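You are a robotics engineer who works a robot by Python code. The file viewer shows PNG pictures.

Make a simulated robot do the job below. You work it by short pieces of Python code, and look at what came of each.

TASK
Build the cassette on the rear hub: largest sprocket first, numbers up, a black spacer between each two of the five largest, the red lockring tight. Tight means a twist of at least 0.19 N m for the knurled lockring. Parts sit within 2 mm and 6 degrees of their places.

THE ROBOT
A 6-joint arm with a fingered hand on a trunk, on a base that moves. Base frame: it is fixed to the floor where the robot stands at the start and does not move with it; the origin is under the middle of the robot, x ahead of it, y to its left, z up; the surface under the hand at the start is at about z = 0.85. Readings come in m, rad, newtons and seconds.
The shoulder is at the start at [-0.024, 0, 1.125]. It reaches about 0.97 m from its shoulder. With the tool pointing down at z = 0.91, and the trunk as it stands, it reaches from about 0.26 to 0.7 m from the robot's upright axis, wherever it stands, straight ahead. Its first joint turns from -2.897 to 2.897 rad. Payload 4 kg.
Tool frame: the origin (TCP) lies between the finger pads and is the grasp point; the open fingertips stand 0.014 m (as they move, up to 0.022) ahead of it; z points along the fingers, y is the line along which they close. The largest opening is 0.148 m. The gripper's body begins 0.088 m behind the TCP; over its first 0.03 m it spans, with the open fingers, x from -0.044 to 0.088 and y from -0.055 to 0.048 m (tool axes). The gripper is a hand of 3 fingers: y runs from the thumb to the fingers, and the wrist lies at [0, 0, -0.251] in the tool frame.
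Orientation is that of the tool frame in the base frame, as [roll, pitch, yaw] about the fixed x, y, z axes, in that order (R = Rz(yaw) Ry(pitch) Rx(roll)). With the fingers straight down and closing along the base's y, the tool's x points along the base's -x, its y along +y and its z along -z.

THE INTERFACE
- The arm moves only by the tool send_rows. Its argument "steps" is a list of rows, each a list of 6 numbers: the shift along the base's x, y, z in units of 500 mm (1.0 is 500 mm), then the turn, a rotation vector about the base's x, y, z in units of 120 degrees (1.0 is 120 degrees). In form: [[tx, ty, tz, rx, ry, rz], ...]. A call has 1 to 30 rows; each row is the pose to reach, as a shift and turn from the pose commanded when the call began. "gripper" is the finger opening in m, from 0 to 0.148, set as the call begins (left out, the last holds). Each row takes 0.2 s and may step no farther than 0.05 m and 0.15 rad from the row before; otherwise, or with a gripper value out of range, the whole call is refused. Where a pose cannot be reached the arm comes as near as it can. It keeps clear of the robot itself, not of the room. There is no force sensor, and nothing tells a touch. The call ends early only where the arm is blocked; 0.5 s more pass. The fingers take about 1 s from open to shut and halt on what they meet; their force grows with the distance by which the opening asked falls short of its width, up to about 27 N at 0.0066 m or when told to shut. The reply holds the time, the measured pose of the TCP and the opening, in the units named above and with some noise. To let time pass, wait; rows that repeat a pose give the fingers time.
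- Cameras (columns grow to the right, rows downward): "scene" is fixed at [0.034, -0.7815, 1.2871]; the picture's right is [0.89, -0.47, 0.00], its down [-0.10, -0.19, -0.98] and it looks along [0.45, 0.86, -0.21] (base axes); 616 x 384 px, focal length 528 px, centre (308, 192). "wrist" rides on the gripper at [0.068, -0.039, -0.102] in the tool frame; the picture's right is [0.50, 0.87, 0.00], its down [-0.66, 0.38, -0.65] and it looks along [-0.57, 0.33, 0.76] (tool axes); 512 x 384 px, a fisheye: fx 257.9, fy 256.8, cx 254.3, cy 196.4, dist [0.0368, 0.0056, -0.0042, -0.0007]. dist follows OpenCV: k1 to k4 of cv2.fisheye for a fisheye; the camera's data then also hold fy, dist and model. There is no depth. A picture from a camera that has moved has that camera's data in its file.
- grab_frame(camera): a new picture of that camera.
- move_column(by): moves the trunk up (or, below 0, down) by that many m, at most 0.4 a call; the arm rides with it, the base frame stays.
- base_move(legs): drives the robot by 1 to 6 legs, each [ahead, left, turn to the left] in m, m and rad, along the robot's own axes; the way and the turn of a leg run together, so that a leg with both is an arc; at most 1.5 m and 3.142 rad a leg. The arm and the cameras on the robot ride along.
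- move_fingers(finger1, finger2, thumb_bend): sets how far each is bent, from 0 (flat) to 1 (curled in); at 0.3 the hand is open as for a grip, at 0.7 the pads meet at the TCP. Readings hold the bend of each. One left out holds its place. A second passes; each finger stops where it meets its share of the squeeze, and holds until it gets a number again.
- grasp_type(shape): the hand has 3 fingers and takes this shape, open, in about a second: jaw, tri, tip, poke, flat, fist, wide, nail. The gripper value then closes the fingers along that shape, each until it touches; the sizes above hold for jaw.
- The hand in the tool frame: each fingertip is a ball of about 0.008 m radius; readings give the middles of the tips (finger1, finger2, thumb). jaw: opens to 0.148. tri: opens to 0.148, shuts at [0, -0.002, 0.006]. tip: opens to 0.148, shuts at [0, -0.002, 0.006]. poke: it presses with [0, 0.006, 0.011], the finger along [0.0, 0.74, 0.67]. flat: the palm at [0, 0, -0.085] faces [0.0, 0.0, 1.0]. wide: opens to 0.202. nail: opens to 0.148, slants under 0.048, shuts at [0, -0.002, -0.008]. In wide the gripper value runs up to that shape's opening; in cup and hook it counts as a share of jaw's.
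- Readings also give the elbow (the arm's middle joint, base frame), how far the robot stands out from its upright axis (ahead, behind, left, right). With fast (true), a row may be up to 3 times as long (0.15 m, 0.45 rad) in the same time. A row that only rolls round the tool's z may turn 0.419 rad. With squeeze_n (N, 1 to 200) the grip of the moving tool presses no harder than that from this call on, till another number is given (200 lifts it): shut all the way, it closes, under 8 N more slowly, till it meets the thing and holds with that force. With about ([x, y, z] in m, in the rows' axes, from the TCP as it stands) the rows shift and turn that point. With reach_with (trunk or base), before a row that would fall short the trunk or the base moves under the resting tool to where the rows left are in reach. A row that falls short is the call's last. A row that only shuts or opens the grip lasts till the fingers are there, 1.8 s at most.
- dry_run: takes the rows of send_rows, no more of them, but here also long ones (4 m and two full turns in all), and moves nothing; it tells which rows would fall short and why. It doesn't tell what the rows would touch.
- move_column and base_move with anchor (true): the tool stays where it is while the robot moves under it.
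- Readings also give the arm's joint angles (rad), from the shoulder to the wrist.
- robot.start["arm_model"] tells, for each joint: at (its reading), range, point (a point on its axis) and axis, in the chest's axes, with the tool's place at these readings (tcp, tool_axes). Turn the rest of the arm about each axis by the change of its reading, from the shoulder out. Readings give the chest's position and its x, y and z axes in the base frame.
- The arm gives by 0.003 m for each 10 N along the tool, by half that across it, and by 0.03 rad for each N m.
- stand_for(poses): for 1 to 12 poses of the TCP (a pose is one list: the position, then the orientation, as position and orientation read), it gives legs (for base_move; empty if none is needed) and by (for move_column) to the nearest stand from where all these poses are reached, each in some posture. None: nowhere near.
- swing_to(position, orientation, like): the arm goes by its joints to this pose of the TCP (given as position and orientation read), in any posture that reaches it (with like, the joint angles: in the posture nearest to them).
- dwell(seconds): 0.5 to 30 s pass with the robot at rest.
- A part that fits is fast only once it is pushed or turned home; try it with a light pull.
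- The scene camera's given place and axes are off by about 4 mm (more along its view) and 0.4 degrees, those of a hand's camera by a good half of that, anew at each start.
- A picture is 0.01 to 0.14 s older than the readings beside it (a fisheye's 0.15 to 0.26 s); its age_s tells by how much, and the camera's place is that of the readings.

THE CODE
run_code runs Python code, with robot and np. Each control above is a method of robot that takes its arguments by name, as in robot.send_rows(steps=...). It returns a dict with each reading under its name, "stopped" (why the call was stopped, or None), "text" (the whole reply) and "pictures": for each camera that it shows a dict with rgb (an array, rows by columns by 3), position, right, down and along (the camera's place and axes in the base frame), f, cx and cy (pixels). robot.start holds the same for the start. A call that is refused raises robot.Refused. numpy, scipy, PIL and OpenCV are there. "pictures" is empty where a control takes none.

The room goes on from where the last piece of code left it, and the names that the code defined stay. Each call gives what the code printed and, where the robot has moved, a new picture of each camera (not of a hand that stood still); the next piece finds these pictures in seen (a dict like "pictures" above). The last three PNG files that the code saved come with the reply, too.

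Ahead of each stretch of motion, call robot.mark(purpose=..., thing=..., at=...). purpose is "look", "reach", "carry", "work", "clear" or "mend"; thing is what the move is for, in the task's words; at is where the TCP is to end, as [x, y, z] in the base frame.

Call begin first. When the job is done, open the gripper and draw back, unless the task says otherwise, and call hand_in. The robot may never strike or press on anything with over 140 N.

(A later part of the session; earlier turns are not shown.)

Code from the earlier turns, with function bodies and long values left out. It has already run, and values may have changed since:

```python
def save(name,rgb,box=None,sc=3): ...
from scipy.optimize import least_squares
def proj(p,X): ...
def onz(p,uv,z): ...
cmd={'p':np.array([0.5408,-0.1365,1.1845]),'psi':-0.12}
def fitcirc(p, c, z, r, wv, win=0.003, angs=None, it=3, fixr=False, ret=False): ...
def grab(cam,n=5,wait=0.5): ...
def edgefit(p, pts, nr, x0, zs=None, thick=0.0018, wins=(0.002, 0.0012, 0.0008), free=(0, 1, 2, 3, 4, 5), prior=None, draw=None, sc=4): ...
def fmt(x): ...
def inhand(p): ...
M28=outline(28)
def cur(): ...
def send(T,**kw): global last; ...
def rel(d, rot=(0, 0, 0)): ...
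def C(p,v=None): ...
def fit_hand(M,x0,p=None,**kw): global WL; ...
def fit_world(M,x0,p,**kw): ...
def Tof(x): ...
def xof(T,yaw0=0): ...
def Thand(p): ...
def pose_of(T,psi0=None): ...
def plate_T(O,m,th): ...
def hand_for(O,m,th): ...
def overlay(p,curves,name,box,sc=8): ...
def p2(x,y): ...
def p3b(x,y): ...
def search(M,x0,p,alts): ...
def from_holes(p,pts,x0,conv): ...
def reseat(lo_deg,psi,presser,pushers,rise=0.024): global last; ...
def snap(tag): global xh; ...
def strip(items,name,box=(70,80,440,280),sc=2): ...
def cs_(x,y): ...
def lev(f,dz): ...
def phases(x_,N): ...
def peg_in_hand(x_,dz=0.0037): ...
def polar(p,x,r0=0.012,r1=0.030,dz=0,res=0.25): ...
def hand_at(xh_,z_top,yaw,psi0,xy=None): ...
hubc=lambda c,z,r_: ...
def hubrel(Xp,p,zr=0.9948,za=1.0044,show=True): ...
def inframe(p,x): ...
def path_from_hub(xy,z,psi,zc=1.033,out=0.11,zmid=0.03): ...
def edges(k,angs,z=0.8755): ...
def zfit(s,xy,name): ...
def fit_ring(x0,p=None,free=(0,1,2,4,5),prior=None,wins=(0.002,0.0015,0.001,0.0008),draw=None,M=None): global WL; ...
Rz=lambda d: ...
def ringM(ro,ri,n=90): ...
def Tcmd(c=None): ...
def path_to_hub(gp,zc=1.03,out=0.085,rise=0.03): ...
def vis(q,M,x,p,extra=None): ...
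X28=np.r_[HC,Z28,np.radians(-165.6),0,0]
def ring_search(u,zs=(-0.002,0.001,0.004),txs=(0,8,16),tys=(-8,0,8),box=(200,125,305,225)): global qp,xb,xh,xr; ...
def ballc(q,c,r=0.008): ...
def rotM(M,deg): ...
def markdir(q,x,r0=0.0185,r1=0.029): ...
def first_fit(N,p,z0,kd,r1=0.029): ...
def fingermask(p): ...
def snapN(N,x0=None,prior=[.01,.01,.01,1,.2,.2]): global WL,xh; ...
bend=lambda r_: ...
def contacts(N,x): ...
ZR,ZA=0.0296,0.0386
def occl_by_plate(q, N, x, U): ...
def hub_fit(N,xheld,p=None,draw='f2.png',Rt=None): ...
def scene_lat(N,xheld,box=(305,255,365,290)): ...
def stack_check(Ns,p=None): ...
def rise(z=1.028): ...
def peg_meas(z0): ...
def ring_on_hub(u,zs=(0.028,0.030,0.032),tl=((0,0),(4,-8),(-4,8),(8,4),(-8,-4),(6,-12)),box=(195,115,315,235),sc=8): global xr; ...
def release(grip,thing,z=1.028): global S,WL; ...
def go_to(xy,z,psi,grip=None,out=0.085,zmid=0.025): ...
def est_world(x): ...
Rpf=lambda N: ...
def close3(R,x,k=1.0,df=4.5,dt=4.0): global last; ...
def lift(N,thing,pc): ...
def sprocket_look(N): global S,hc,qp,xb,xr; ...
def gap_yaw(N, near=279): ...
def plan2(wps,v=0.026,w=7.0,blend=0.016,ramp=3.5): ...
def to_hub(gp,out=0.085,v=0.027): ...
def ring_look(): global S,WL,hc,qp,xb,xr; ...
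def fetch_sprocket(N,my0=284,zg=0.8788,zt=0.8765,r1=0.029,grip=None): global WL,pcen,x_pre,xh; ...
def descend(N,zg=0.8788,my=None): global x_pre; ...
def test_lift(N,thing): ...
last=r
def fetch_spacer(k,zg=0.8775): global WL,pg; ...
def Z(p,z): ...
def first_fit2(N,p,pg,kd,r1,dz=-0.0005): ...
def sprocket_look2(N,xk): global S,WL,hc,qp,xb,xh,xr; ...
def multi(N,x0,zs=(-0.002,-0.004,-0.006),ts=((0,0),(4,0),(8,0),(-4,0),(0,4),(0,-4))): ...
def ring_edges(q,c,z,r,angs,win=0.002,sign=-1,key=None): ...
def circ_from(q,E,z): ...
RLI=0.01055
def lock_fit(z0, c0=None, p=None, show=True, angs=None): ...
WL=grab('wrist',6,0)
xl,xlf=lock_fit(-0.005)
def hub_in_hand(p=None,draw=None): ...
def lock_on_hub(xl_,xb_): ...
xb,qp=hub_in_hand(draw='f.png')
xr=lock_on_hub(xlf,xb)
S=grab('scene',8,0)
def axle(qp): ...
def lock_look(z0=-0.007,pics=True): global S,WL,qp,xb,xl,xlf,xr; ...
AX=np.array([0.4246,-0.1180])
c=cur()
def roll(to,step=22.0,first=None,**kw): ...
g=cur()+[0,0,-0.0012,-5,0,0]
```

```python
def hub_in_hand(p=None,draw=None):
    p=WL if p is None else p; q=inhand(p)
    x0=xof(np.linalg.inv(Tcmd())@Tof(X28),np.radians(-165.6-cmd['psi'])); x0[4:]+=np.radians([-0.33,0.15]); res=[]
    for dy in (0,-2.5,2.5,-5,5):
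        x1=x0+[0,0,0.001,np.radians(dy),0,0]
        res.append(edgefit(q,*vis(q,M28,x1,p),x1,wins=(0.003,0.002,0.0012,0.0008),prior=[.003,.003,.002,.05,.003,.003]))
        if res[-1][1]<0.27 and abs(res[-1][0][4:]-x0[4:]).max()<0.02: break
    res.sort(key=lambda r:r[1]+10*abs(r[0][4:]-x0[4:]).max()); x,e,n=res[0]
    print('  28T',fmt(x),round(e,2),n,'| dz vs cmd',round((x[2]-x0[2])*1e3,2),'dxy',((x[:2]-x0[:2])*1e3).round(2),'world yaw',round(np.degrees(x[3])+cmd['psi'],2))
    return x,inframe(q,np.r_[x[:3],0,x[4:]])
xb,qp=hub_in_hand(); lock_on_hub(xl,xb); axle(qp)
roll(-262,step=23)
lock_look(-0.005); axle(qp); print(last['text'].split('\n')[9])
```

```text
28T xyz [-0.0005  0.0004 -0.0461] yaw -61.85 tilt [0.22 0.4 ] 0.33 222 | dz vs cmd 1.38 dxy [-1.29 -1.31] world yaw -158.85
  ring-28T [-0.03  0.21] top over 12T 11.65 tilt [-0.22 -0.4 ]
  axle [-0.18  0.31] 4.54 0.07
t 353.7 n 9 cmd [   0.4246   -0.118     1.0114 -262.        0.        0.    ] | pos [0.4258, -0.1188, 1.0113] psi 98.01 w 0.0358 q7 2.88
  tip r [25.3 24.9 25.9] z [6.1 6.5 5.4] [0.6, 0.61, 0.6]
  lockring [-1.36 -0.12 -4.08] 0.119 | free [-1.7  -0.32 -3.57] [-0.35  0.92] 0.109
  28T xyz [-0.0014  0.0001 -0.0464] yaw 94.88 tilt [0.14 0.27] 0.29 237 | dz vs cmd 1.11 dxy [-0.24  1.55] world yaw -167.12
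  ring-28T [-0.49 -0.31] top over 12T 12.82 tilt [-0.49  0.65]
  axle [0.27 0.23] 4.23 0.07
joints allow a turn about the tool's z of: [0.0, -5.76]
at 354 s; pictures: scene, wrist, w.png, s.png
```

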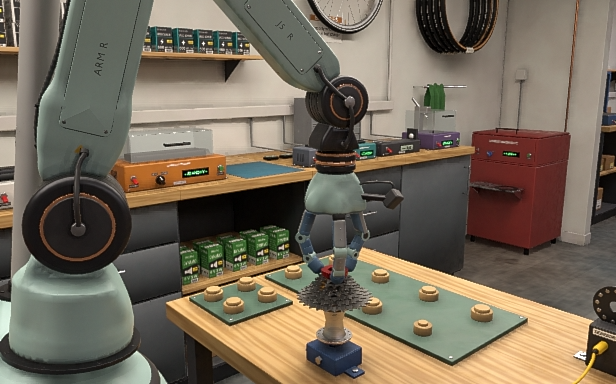

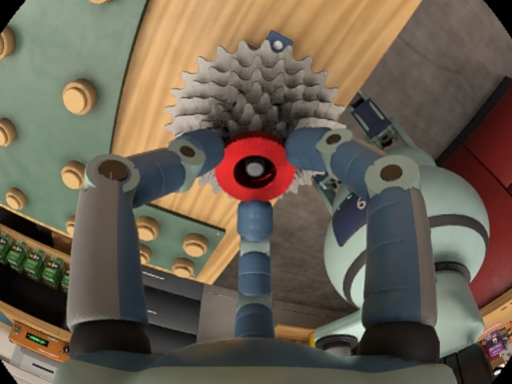

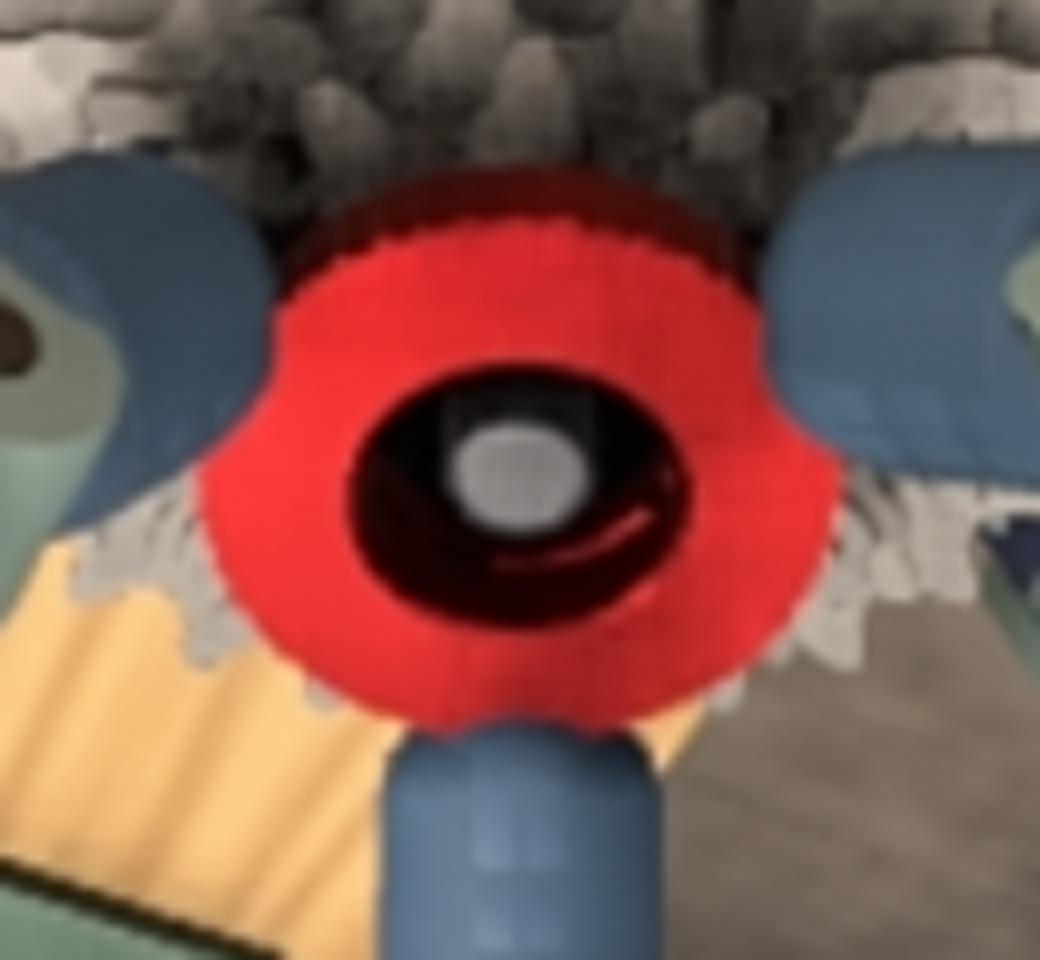

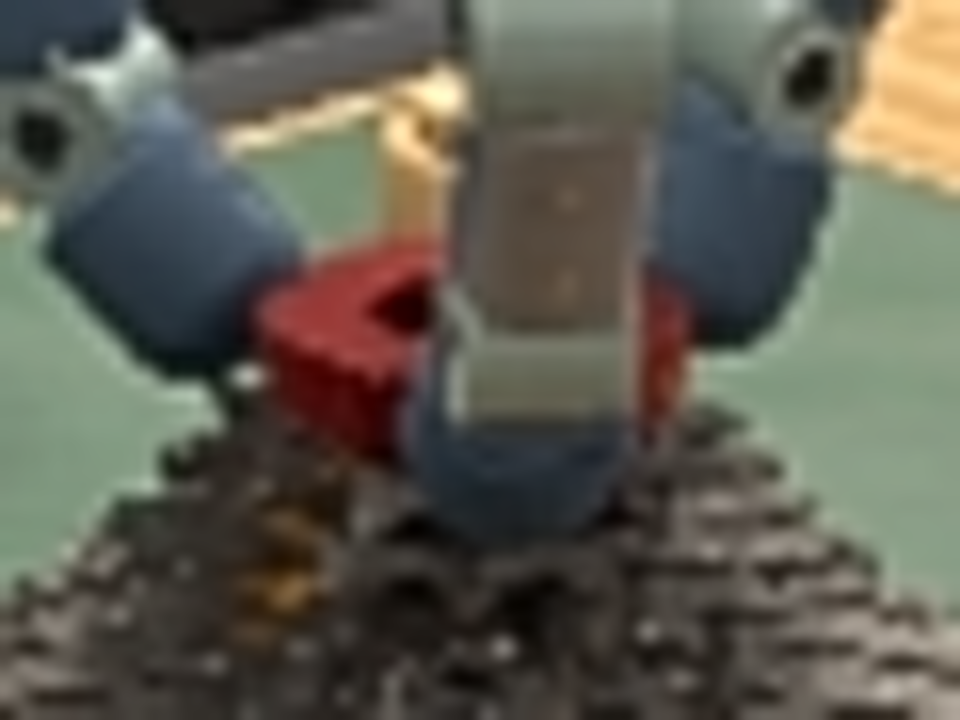

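```python
def ring_h():
    # height of the lockring's top from its parallax against the axle (both lie on the hub's axis)
    c2,r2,e2=fitcirc(qp,[0,0],ZA,0.0045,[0,1,1],0.0018); q=inhand(WL)
    u=proj(q,xl[None,:3])[0]; zs=np.arange(0.03,0.05,0.00005); d=np.linalg.norm(proj(qp,np.c_[np.tile(c2,(len(zs),1)),zs])-u,axis=1)
    z=zs[d.argmin()]; print('  ring top over 12T by parallax',round(z*1e3-30,2),'miss px',round(d.min(),2),'| tips over 12T',round(-14.3-(xb[2]*1e3+30),2)); return z
ring_h()
def stroke(z,sq=10,a=70,b=-262,grip=0.028,step=23.5):
    c=cur(); g=c.copy(); g[2]=z
    def seq(c,to):
        d=to-c[3]; n=int(np.ceil(abs(d)/step))+1; k=np.arange(n)+.5; sp=np.minimum(1,np.minimum(k,n-k)/1.0); u=np.cumsum(sp)/sp.sum()
        return [c+[0,0,0,d*f,0,0] for f in u]
    g[3]+=4*np.sign(a-c[3])
    send([c,g]+seq(g,a),gripper=0.045)
    c=cur(); T=seq(c,b)
    return send([c]+T+[T[-1]],gripper=grip,squeeze_n=sq)
robot.mark(purpose='work',thing='red lockring',at=[float(AX[0]),float(AX[1]),1.0108])
stroke(1.0108)
lock_look(-0.005); ring_h();
```

```text
ring top over 12T by parallax 11.55 miss px 0.16 | tips over 12T 2.09
t 358.1 n 17 cmd [ 0.4246 -0.118   1.0108 70.      0.      0.    ] | pos [0.4256, -0.1194, 1.0116] psi 70.11 w 0.0447 q7 -2.911
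  tip r [30.1 30.6 30.7] z [6.1 5.7 6.4] [0.58, 0.58, 0.58]
t 362.3 n 18 cmd [   0.4246   -0.118     1.0108 -262.        0.        0.    ] | pos [0.4265, -0.1186, 1.011] psi 98.18 w 0.0373 q7 2.876
  tip r [24.9 25.3 25.7] z [5.4 4.4 5.1] [0.61, 0.61, 0.6]
  lockring [-0.36 -0.11 -4.1 ] 0.108 | free [-0.65 -0.31 -3.6 ] [-0.12  0.89] 0.084
  28T xyz [-0.0005  0.     -0.0452] yaw 102.46 tilt [0.05 0.11] 0.28 234 | dz vs cmd 1.68 dxy [0.7  1.51] world yaw -159.54
  ring-28T [-0.27 -0.32] top over 12T 11.62 tilt [-0.18  0.78]
  ring top over 12T by parallax 10.7 miss px 0.05 | tips over 12T 0.92
at 362 s; pictures: scene, wrist, w.png, s.png
```

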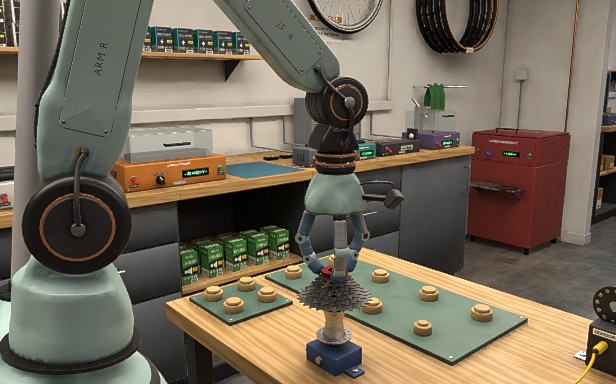

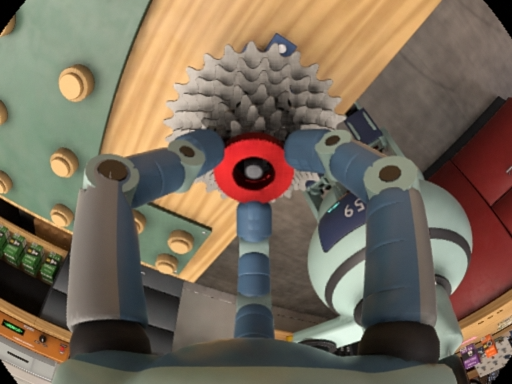

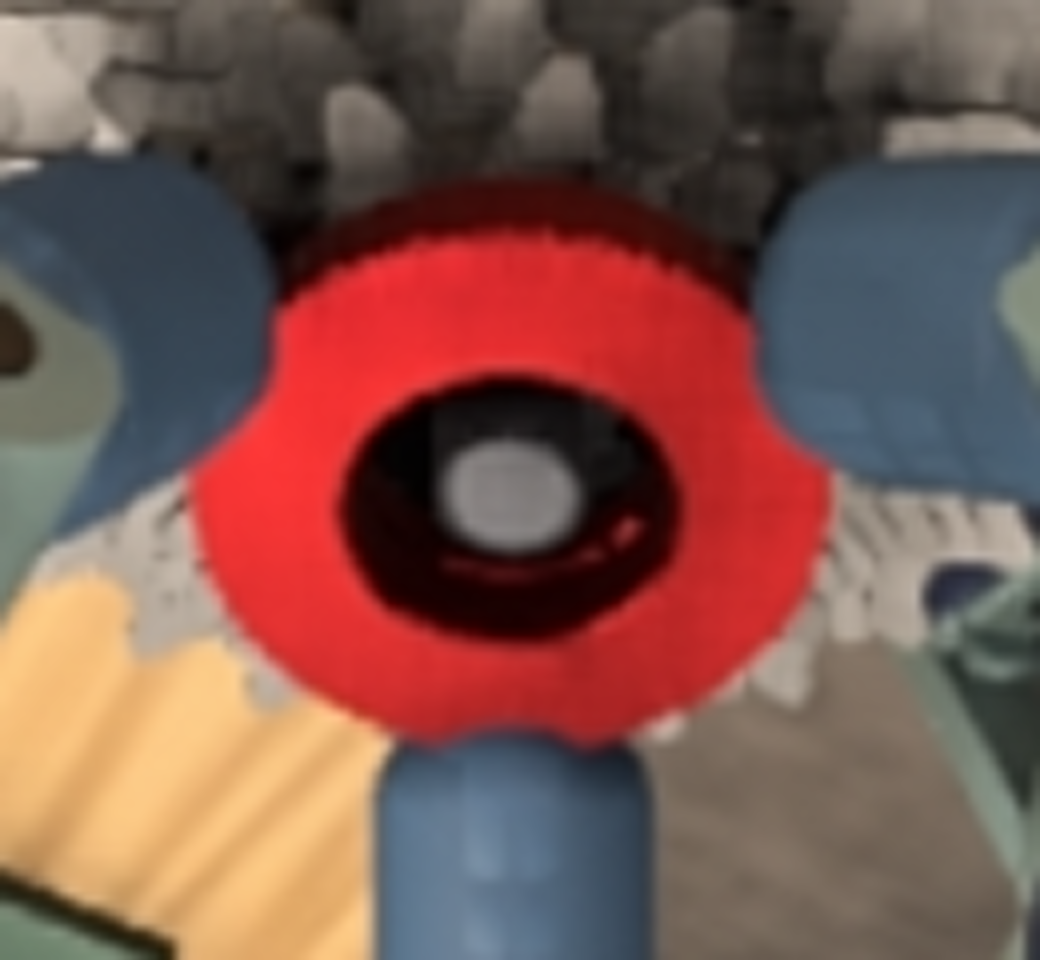

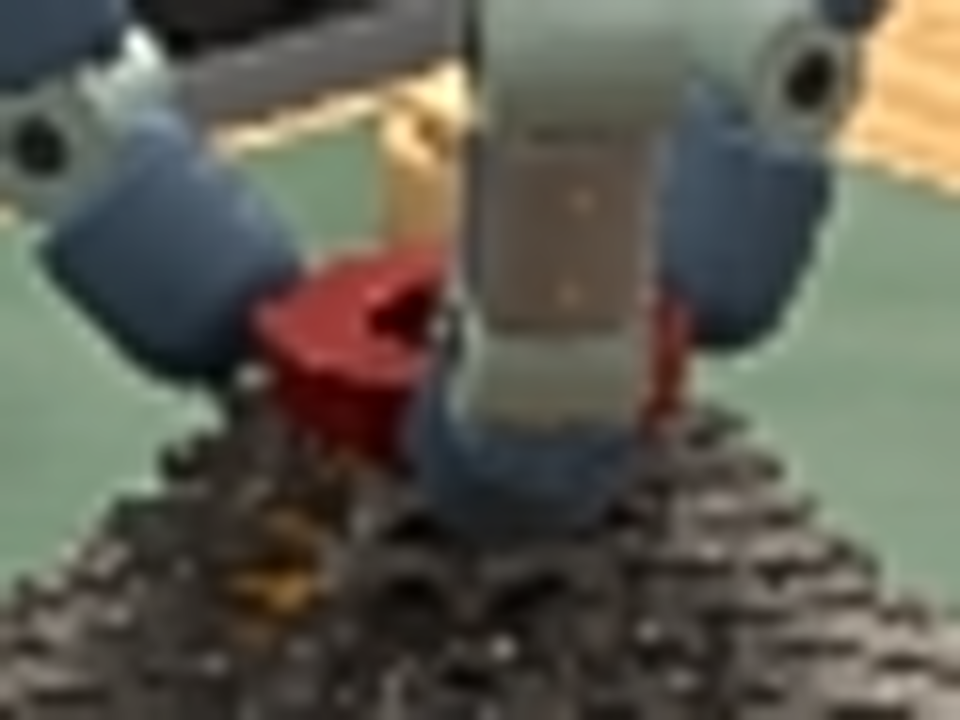

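```python
stroke(1.0108)
lock_look(-0.005); ring_h();
```

```text
t 366.5 n 17 cmd [ 0.4246 -0.118   1.0108 70.      0.      0.    ] | pos [0.4243, -0.1192, 1.0128] psi 70.16 w 0.0454 q7 -2.909
  tip r [29.4 29.8 30.3] z [6.3 4.5 5.3] [0.58, 0.58, 0.58]
t 370.6 n 18 cmd [   0.4246   -0.118     1.0108 -262.        0.        0.    ] | pos [0.4259, -0.1195, 1.0093] psi 97.84 w 0.0378 q7 2.885
  tip r [25.5 25.2 24.8] z [6.4 5.  5. ] [0.61, 0.61, 0.6]
  lockring [-0.7   0.13 -4.62] 0.125 | free [-0.98 -0.08 -4.17] [-0.04  1.06] 0.108
  28T xyz [-0.0008  0.0002 -0.0449] yaw 92.16 tilt [-0.17  0.13] 0.29 236 | dz vs cmd 2.03 dxy [0.4  1.63] world yaw -169.84
  ring-28T [-0.3  -0.36] top over 12T 10.71 tilt [0.13 0.93]
  ring top over 12T by parallax 9.8 miss px 0.18 | tips over 12T 0.57
at 371 s; pictures: scene, wrist, w.png, s.png
```

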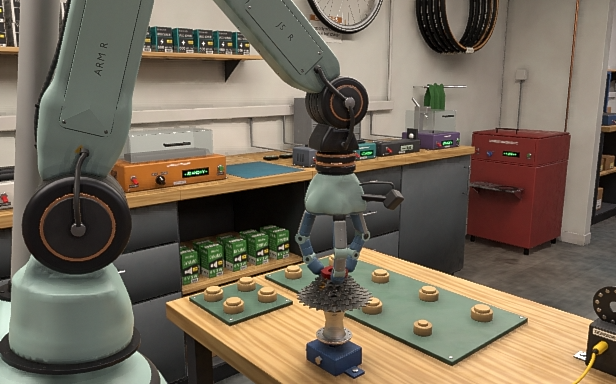

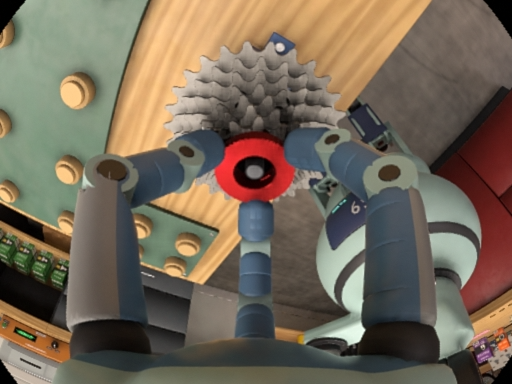

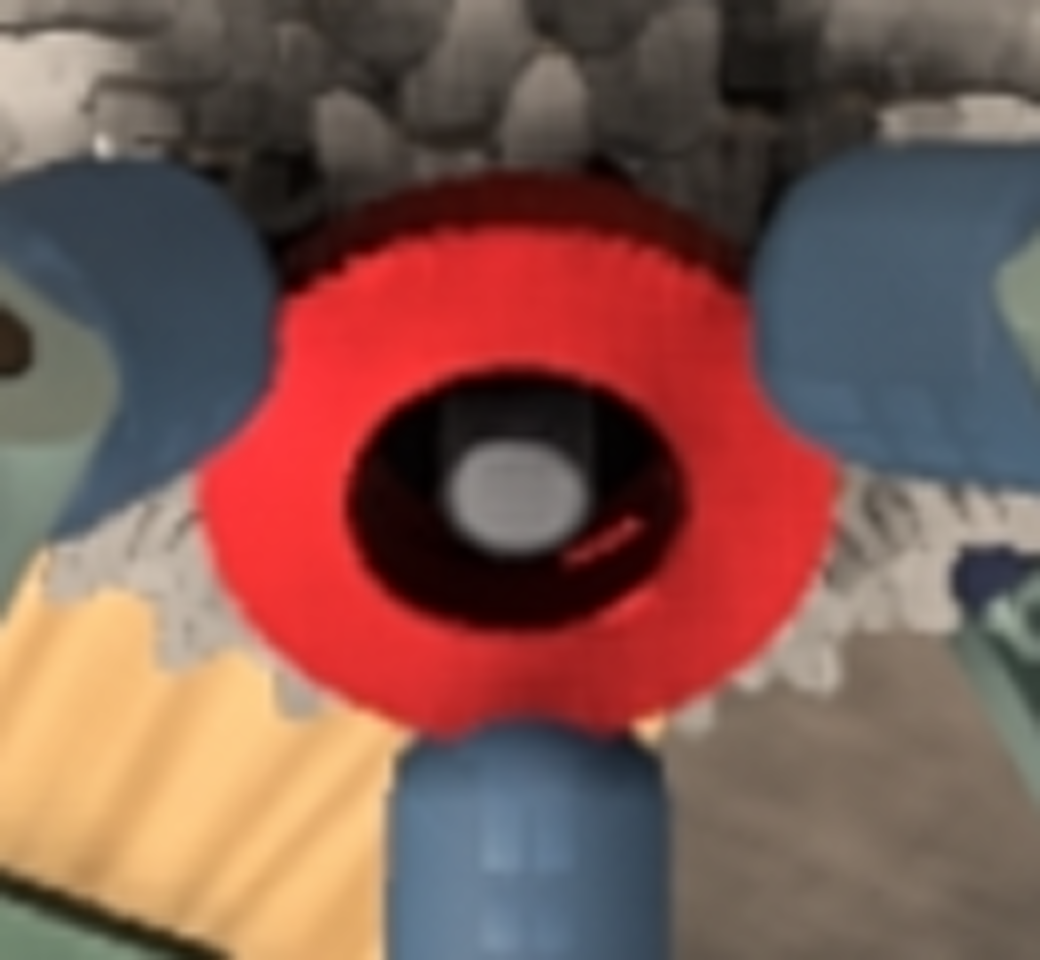

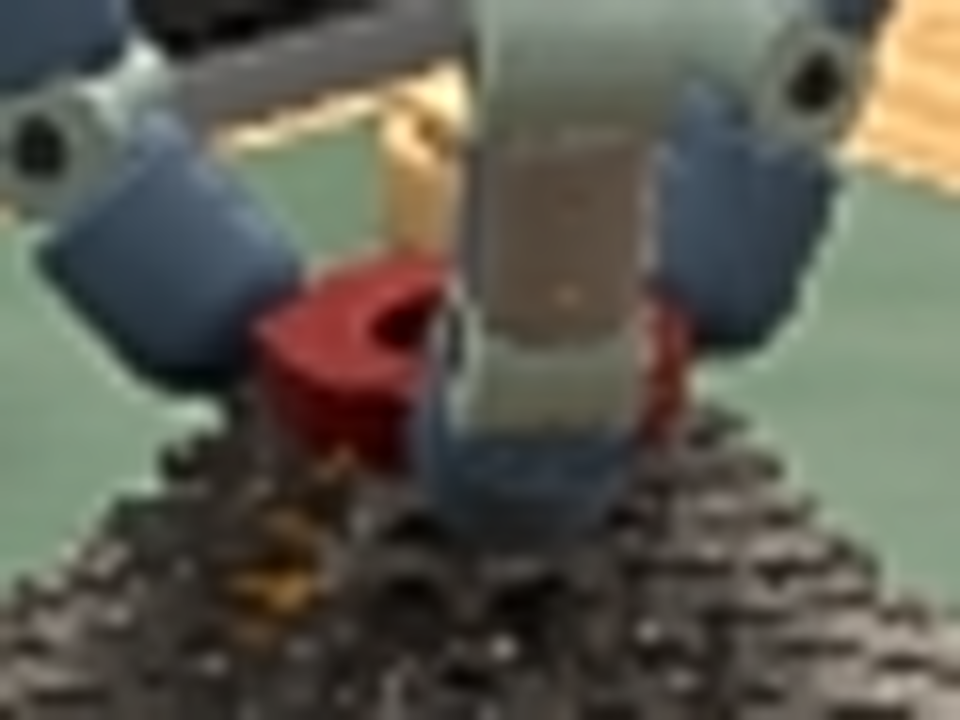

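```python
stroke(1.0109)
lock_look(-0.0055); ring_h();
```

```text
t 374.8 n 17 cmd [ 0.4246 -0.118   1.0109 70.      0.      0.    ] | pos [0.4243, -0.1186, 1.0112] psi 69.99 w 0.0452 q7 -2.915
  tip r [29.5 28.9 29.3] z [6.2 4.9 6.2] [0.58, 0.58, 0.58]
t 379.3 n 18 cmd [   0.4246   -0.118     1.0109 -262.        0.        0.    ] | pos [0.4261, -0.1202, 1.0124] psi 97.67 w 0.0363 q7 2.89
  tip r [25.2 26.4 24.9] z [5.3 5.6 4.2] [0.61, 0.61, 0.6]
  lockring [-0.77  0.24 -6.35] 0.097 | free [-1.03  0.11 -5.94] [-0.56  0.54] 0.089
  28T xyz [-0.0008  0.0004 -0.0456] yaw 93.90 tilt [0.21 0.07] 0.27 235 | dz vs cmd 1.37 dxy [0.4  1.83] world yaw -168.1
  ring-28T [-0.31 -0.11] top over 12T 9.69 tilt [-0.77  0.47]
  ring top over 12T by parallax 9.0 miss px 0.11 | tips over 12T 1.33
at 379 s; pictures: scene, wrist, w.png, s.png
```

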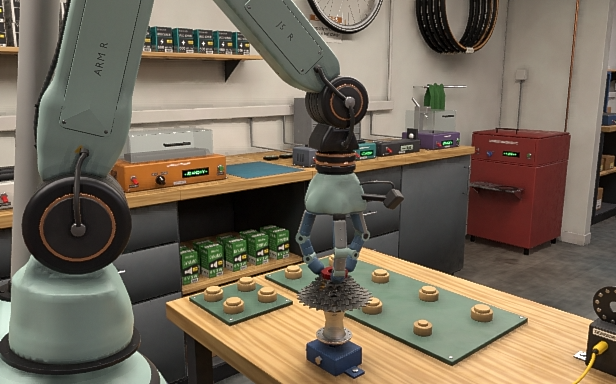

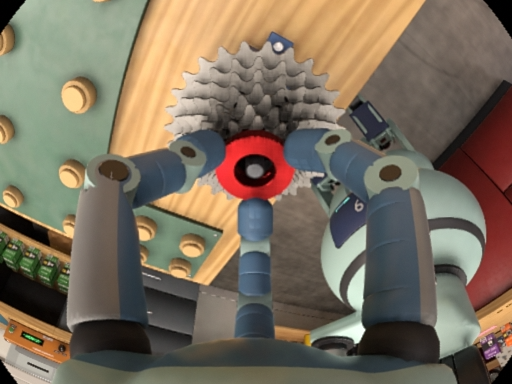

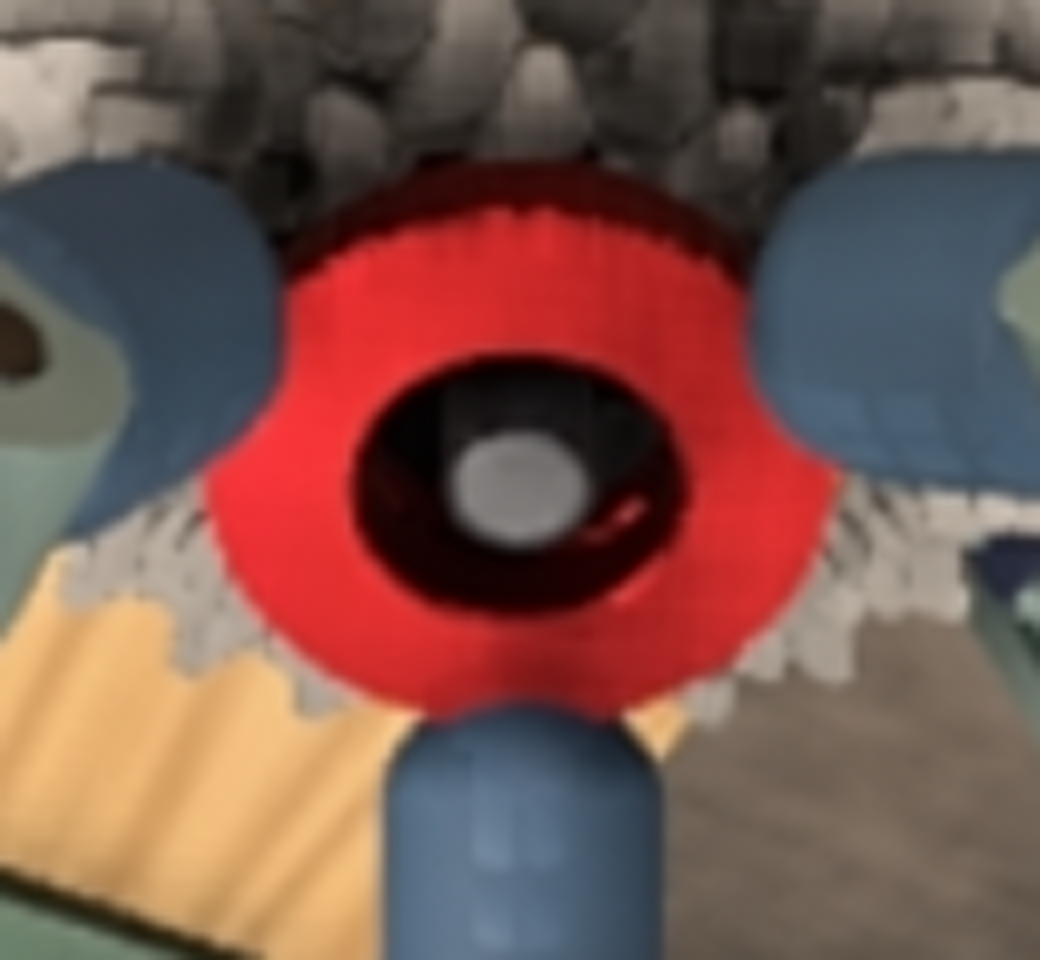

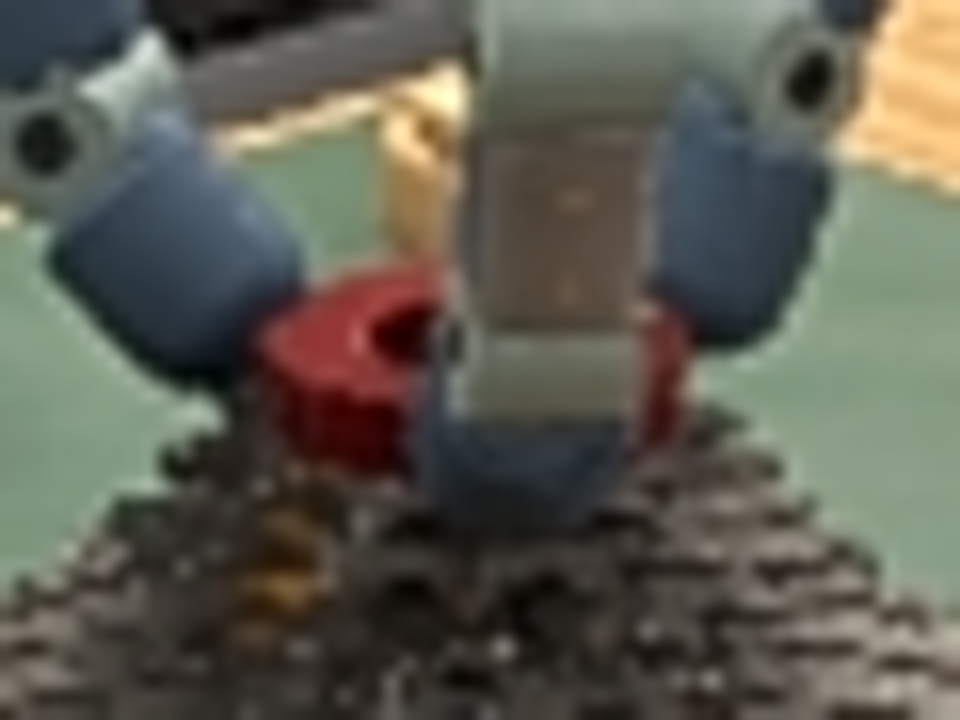

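```python
def seq(c,to,step=23.5):
    d=to-c[3]; n=int(np.ceil(abs(d)/step))+1; k=np.arange(n)+.5; sp=np.minimum(1,np.minimum(k,n-k)/1.0); u=np.cumsum(sp)/sp.sum()
    return [c+[0,0,0,d*f,0,0] for f in u]
def rewind(z,a=70):
    c=cur(); g=c.copy(); g[2]=z; g[3]+=4*np.sign(a-c[3])
    return send([c,g]+seq(g,a),gripper=0.048)
def stroke(z,sq=10,a=70,b=-262,grip=0.028):
    rewind(z,a); c=cur(); T=seq(c,b)
    return send([c]+T+[T[-1]],gripper=grip,squeeze_n=sq)
stroke(1.0102)
lock_look(-0.0065); ring_h();
```

```text
t 383.7 n 17 cmd [ 0.4246 -0.118   1.0102 70.      0.      0.    ] | pos [0.4248, -0.1179, 1.0107] psi 70.05 w 0.0481 q7 -2.913
  tip r [32.2 32.  30.6] z [5.8 5.1 5.3] [0.57, 0.57, 0.57]
t 388.1 n 18 cmd [   0.4246   -0.118     1.0102 -262.        0.        0.    ] | pos [0.4261, -0.1198, 1.0111] psi 98.12 w 0.0365 q7 2.882
  tip r [26.2 24.7 25.1] z [6.  4.8 6.2] [0.61, 0.61, 0.6]
  lockring [-0.95  0.05 -7.62] 0.113 | free [-1.32 -0.15 -7.01] [-0.5   0.76] 0.093
  28T xyz [-0.0009  0.0002 -0.0463] yaw 92.76 tilt [-0.04  0.19] 0.21 228 | dz vs cmd -0.04 dxy [0.31 1.66] world yaw -169.24
  ring-28T [-0.59 -0.36] top over 12T 9.32 tilt [-0.46  0.58]
  ring top over 12T by parallax 8.0 miss px 0.14 | tips over 12T 2.04
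at 388 s; pictures: scene, wrist, w.png, s.png
```

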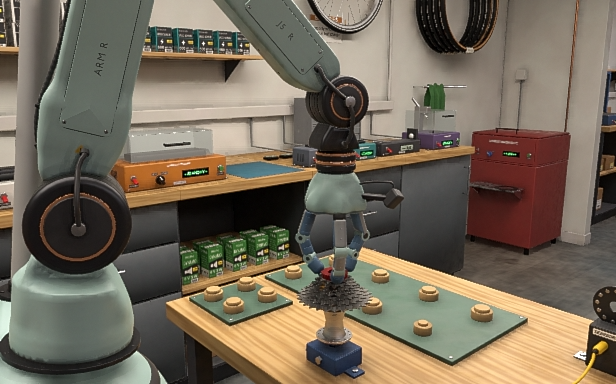

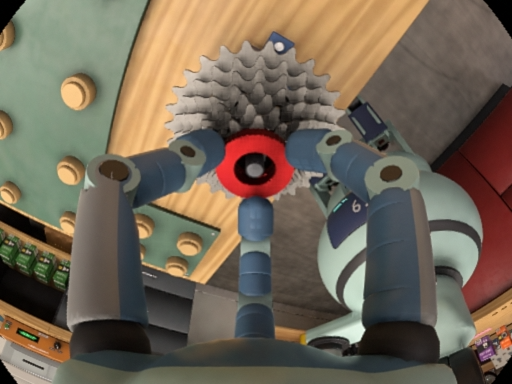

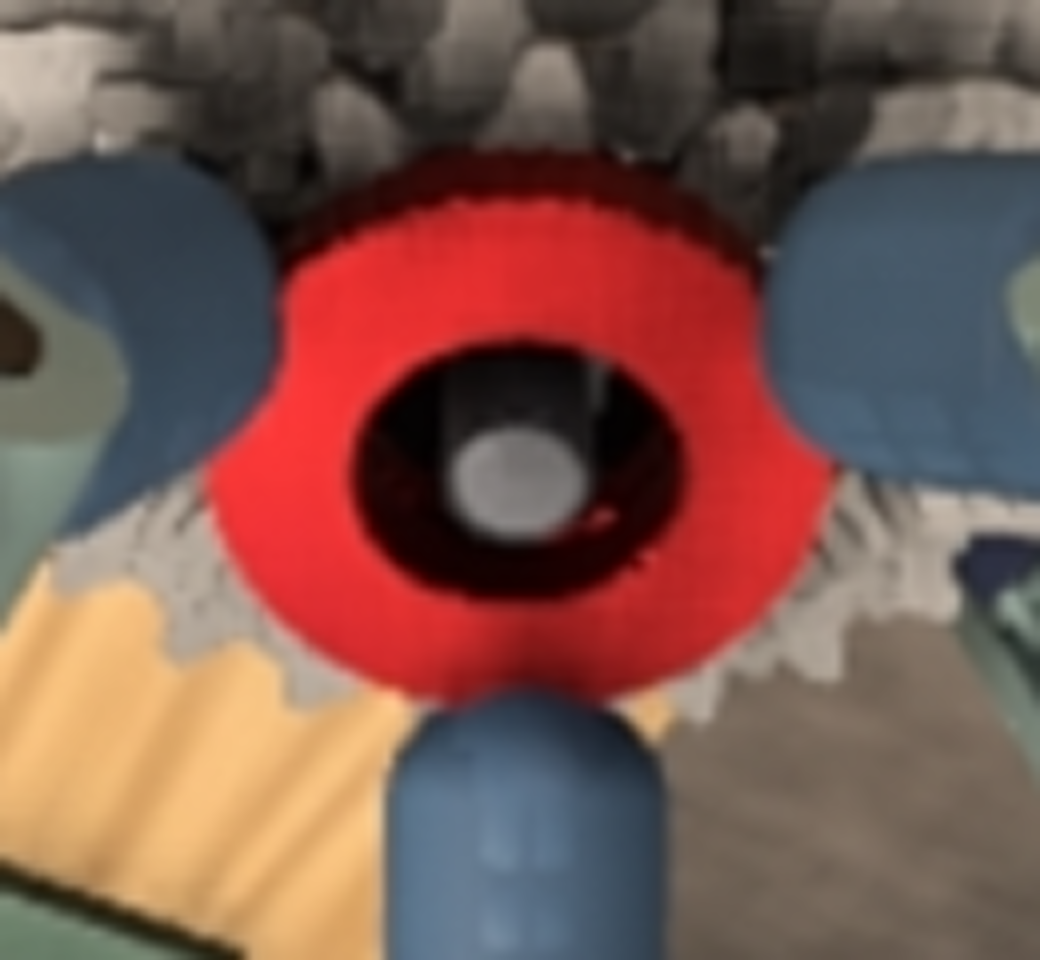

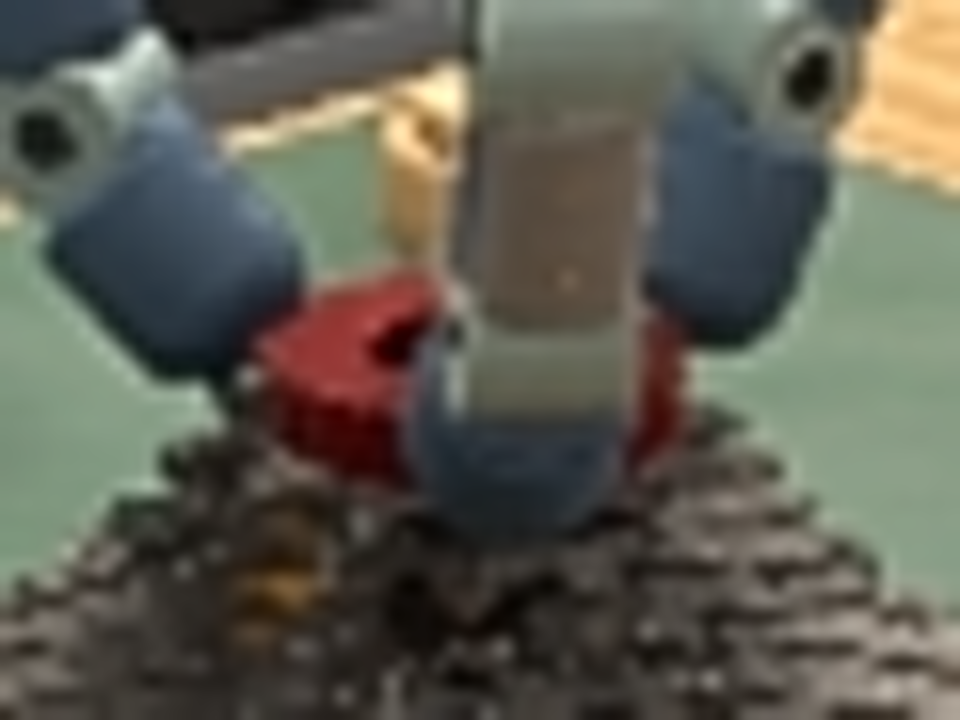

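```python
def stroke2(z,zp,sq=10,a=70,b=-262,grip=0.030):
    rewind(z,a); c=cur(); g=c.copy(); g[2]=zp; g[3]-=5; T=seq(g,b)
    return send([c,g]+T+[T[-1],T[-1]],gripper=grip,squeeze_n=sq)
robot.mark(purpose='work',thing='red lockring',at=[float(AX[0]),float(AX[1]),1.009])
stroke2(1.0103,1.0090)
lock_look(-0.0075); ring_h();
```

```text
t 392.6 n 17 cmd [ 0.4246 -0.118   1.0103 70.      0.      0.    ] | pos [0.4262, -0.1192, 1.0105] psi 70.22 w 0.0477 q7 -2.916
  tip r [31.9 31.2 31.8] z [6.  5.8 5.9] [0.57, 0.57, 0.57]
t 397.2 n 19 cmd [   0.4246   -0.118     1.009  -262.        0.        0.    ] | pos [0.4259, -0.1185, 1.0133] psi 98.18 w 0.0333 q7 2.882
  tip r [22.6 21.1 19.5] z [3.6 3.5 3.8] [0.63, 0.63, 0.62]
Traceback (most recent call last):
  File "code218", line 7, in <module>
    lock_look(-0.0075); ring_h();
    ~~~~~~~~~^^^^^^^^^
  File "code210", line 4, in lock_look
    WL=grab('wrist',6,0); xl,xlf=lock_fit(z0); xb,qp=hub_in_hand(); xr=lock_on_hub(xlf,xb)
                                 ~~~~~~~~^^^^
  File "code206", line 12, in lock_fit
    U=np.round(Eo).astype(int); ok=~m[U[:,1],U[:,0]]; Eo=Eo[ok]
                                    ~^^^^^^^^^^^^^^^
IndexError: index 513 is out of bounds for axis 1 with size 512
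at 397 s; pictures: scene, wrist
```

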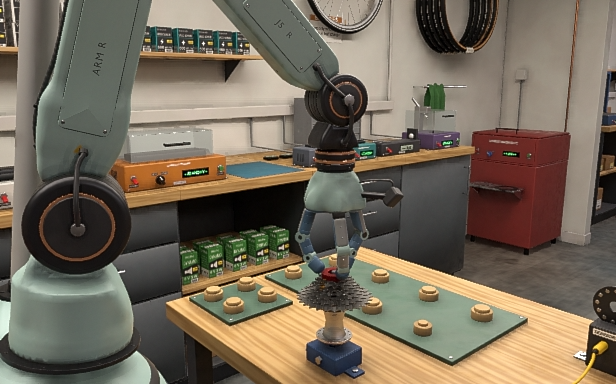

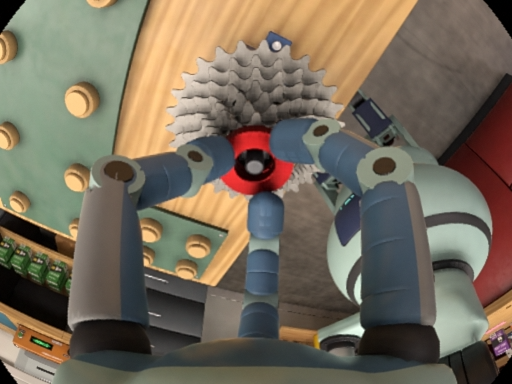

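```python
print(last['text'])
save('w.png',WL['rgb'],(190,100,320,230),8)
S=grab('scene',8,0); save('s.png',S['rgb'],(305,250,365,295),16)
xb,qp=hub_in_hand()
def bore_h(z0=0.037):
    c2,r2,e2=fitcirc(qp,[0,0],ZA,0.0045,[0,1,1],0.0018); z=z0; m=fingermask(WL)
    for win in (0.002,0.001,0.001):
        E,g=ring_edges(qp,c2,z,RLI,np.arange(0,360,4.),win,+1); U=np.round(E).astype(int); E=E[(~m[U[:,1],U[:,0]])&(g>0.4*np.median(g))]
        f=least_squares(lambda v:(np.hypot(*(onz(qp,E,v[0])[:,:2]-c2).T)-v[1])*1e3,[z,RLI],loss='cauchy',f_scale=0.15,x_scale=0.001); z=f.x[0]
    print('  bore top over 12T',round(z*1e3-30,2),'r',round(f.x[1]*1e3,2),'n',len(E),'err',round(np.median(abs(f.fun)),3),'| tips over 12T',round(-14.3-(xb[2]*1e3+30),2)); return z
bore_h()
```

```text
t: 397.2
position: [0.4259, -0.1185, 1.0133]
orientation: [-3.141, 0.001, -1.428]
width: 0.0333
shape: jaw
bend: [0.63, 0.63, 0.62]
fingertips: [[0.0222, 0.0042, 0.0036], [-0.0149, 0.015, 0.0035], [0.0, -0.0195, 0.0038]]
joint angles: [0.101, 0.003, 0.0, 2.257, 0.019, 0.749, 2.882]
elbow: [0.1668, -0.0875, 1.4933]
joints allow a turn about the tool's z of: [0.0, -5.76]
trunk travel left (down, up): [-0.275, 0.042]
robot x, y, heading: [0.0999, -0.0855, -0.005]
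stands out: [0.395, 0.278, 0.349, 0.26]
chest position: [0.045, -0.084, 1.1295]
chest axes: [[0.9913, -0.0017, -0.1317], [0.0017, 1.0, 0.0001], [0.1317, -0.0003, 0.9913]]
  28T xyz [-0.001   0.0001 -0.0486] yaw 95.81 tilt [0.13 0.14] 0.24 225 | dz vs cmd -3.47 dxy [0.12 1.57] world yaw -166.19
  bore top over 12T 6.98 r 10.39 n 83 err 0.228 | tips over 12T 4.27
at 397 s; pictures: w.png, s.png
```

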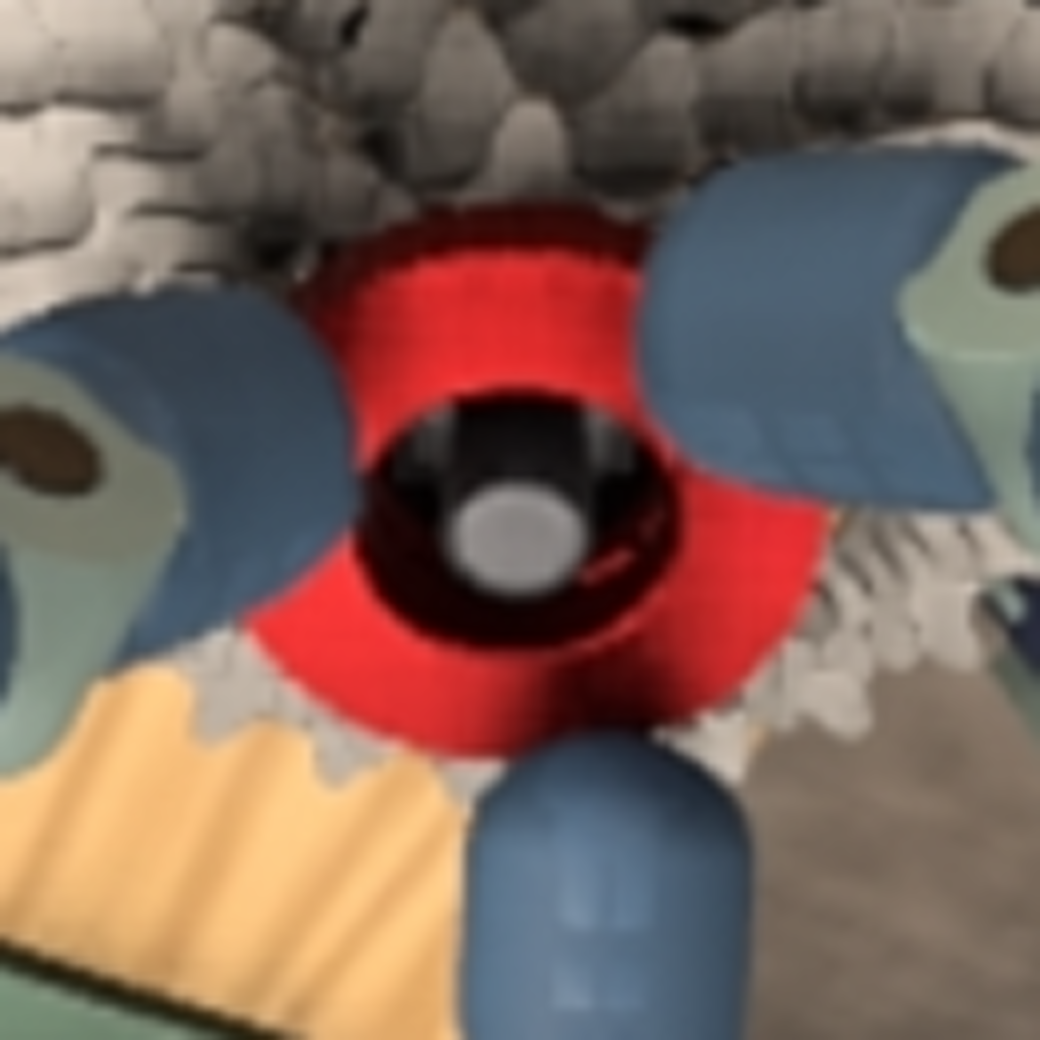

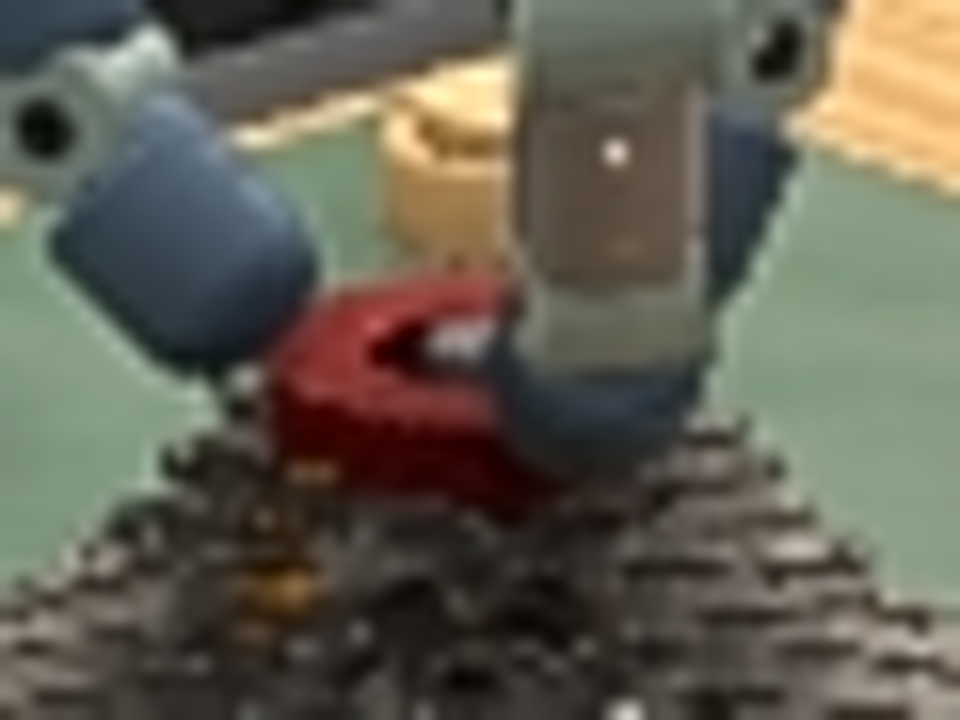

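```python
c=cur(); robot.mark(purpose='work',thing='red lockring',at=[float(AX[0]),float(AX[1]),1.0100])
send([np.r_[AX,1.0135,-258,0,0],np.r_[AX,1.017,-251,0,0]])
T=[np.r_[AX,z,p,0,0] for z,p in ((1.017,-245),(1.017,-237),(1.0165,-228.5),(1.0155,-220),(1.014,-211.5),(1.0125,-203),(1.011,-195),(1.0104,-190),(1.0102,-190),(1.0102,-190))]
send(T,gripper=0.048)
lock_look(-0.008); ring_h(); bore_h(); W0=WL; S0=S; xb0=xb.copy()
```

```text
t 398.1 n 2 cmd [   0.4246   -0.118     1.017  -251.        0.        0.    ] | pos [0.4249, -0.1205, 1.0164] psi 108.95 w 0.0313 q7 2.698
  tip r [21.3 21.6 14.5] z [5.3 4.1 2.7] [0.64, 0.63, 0.63]
t 400.2 n 10 cmd [   0.4246   -0.118     1.0102 -190.        0.        0.    ] | pos [0.425, -0.1195, 1.0105] psi 169.92 w 0.0479 q7 1.625
  tip r [31.9 32.7 31.9] z [6.1 5.7 5.8] [0.57, 0.57, 0.57]
  lockring [-2.2  -4.87 -7.85] 0.487 | free [-1.84 -4.6  -8.42] [-2.83 -0.13] 0.421
  28T xyz [-0.0016  0.0007 -0.0462] yaw 24.47 tilt [-0.29  0.05] 0.25 227 | dz vs cmd 0.08 dxy [ 0.11 -0.  ] world yaw -165.53
  ring-28T [-0.22 -5.44] top over 12T 7.77 tilt [-2.54 -0.18]
  ring top over 12T by parallax 3.65 miss px 8.63 | tips over 12T 1.92
  bore top over 12T 7.69 r 10.53 n 90 err 0.15 | tips over 12T 1.92
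at 400 s; pictures: scene, wrist, w.png, s.png
```

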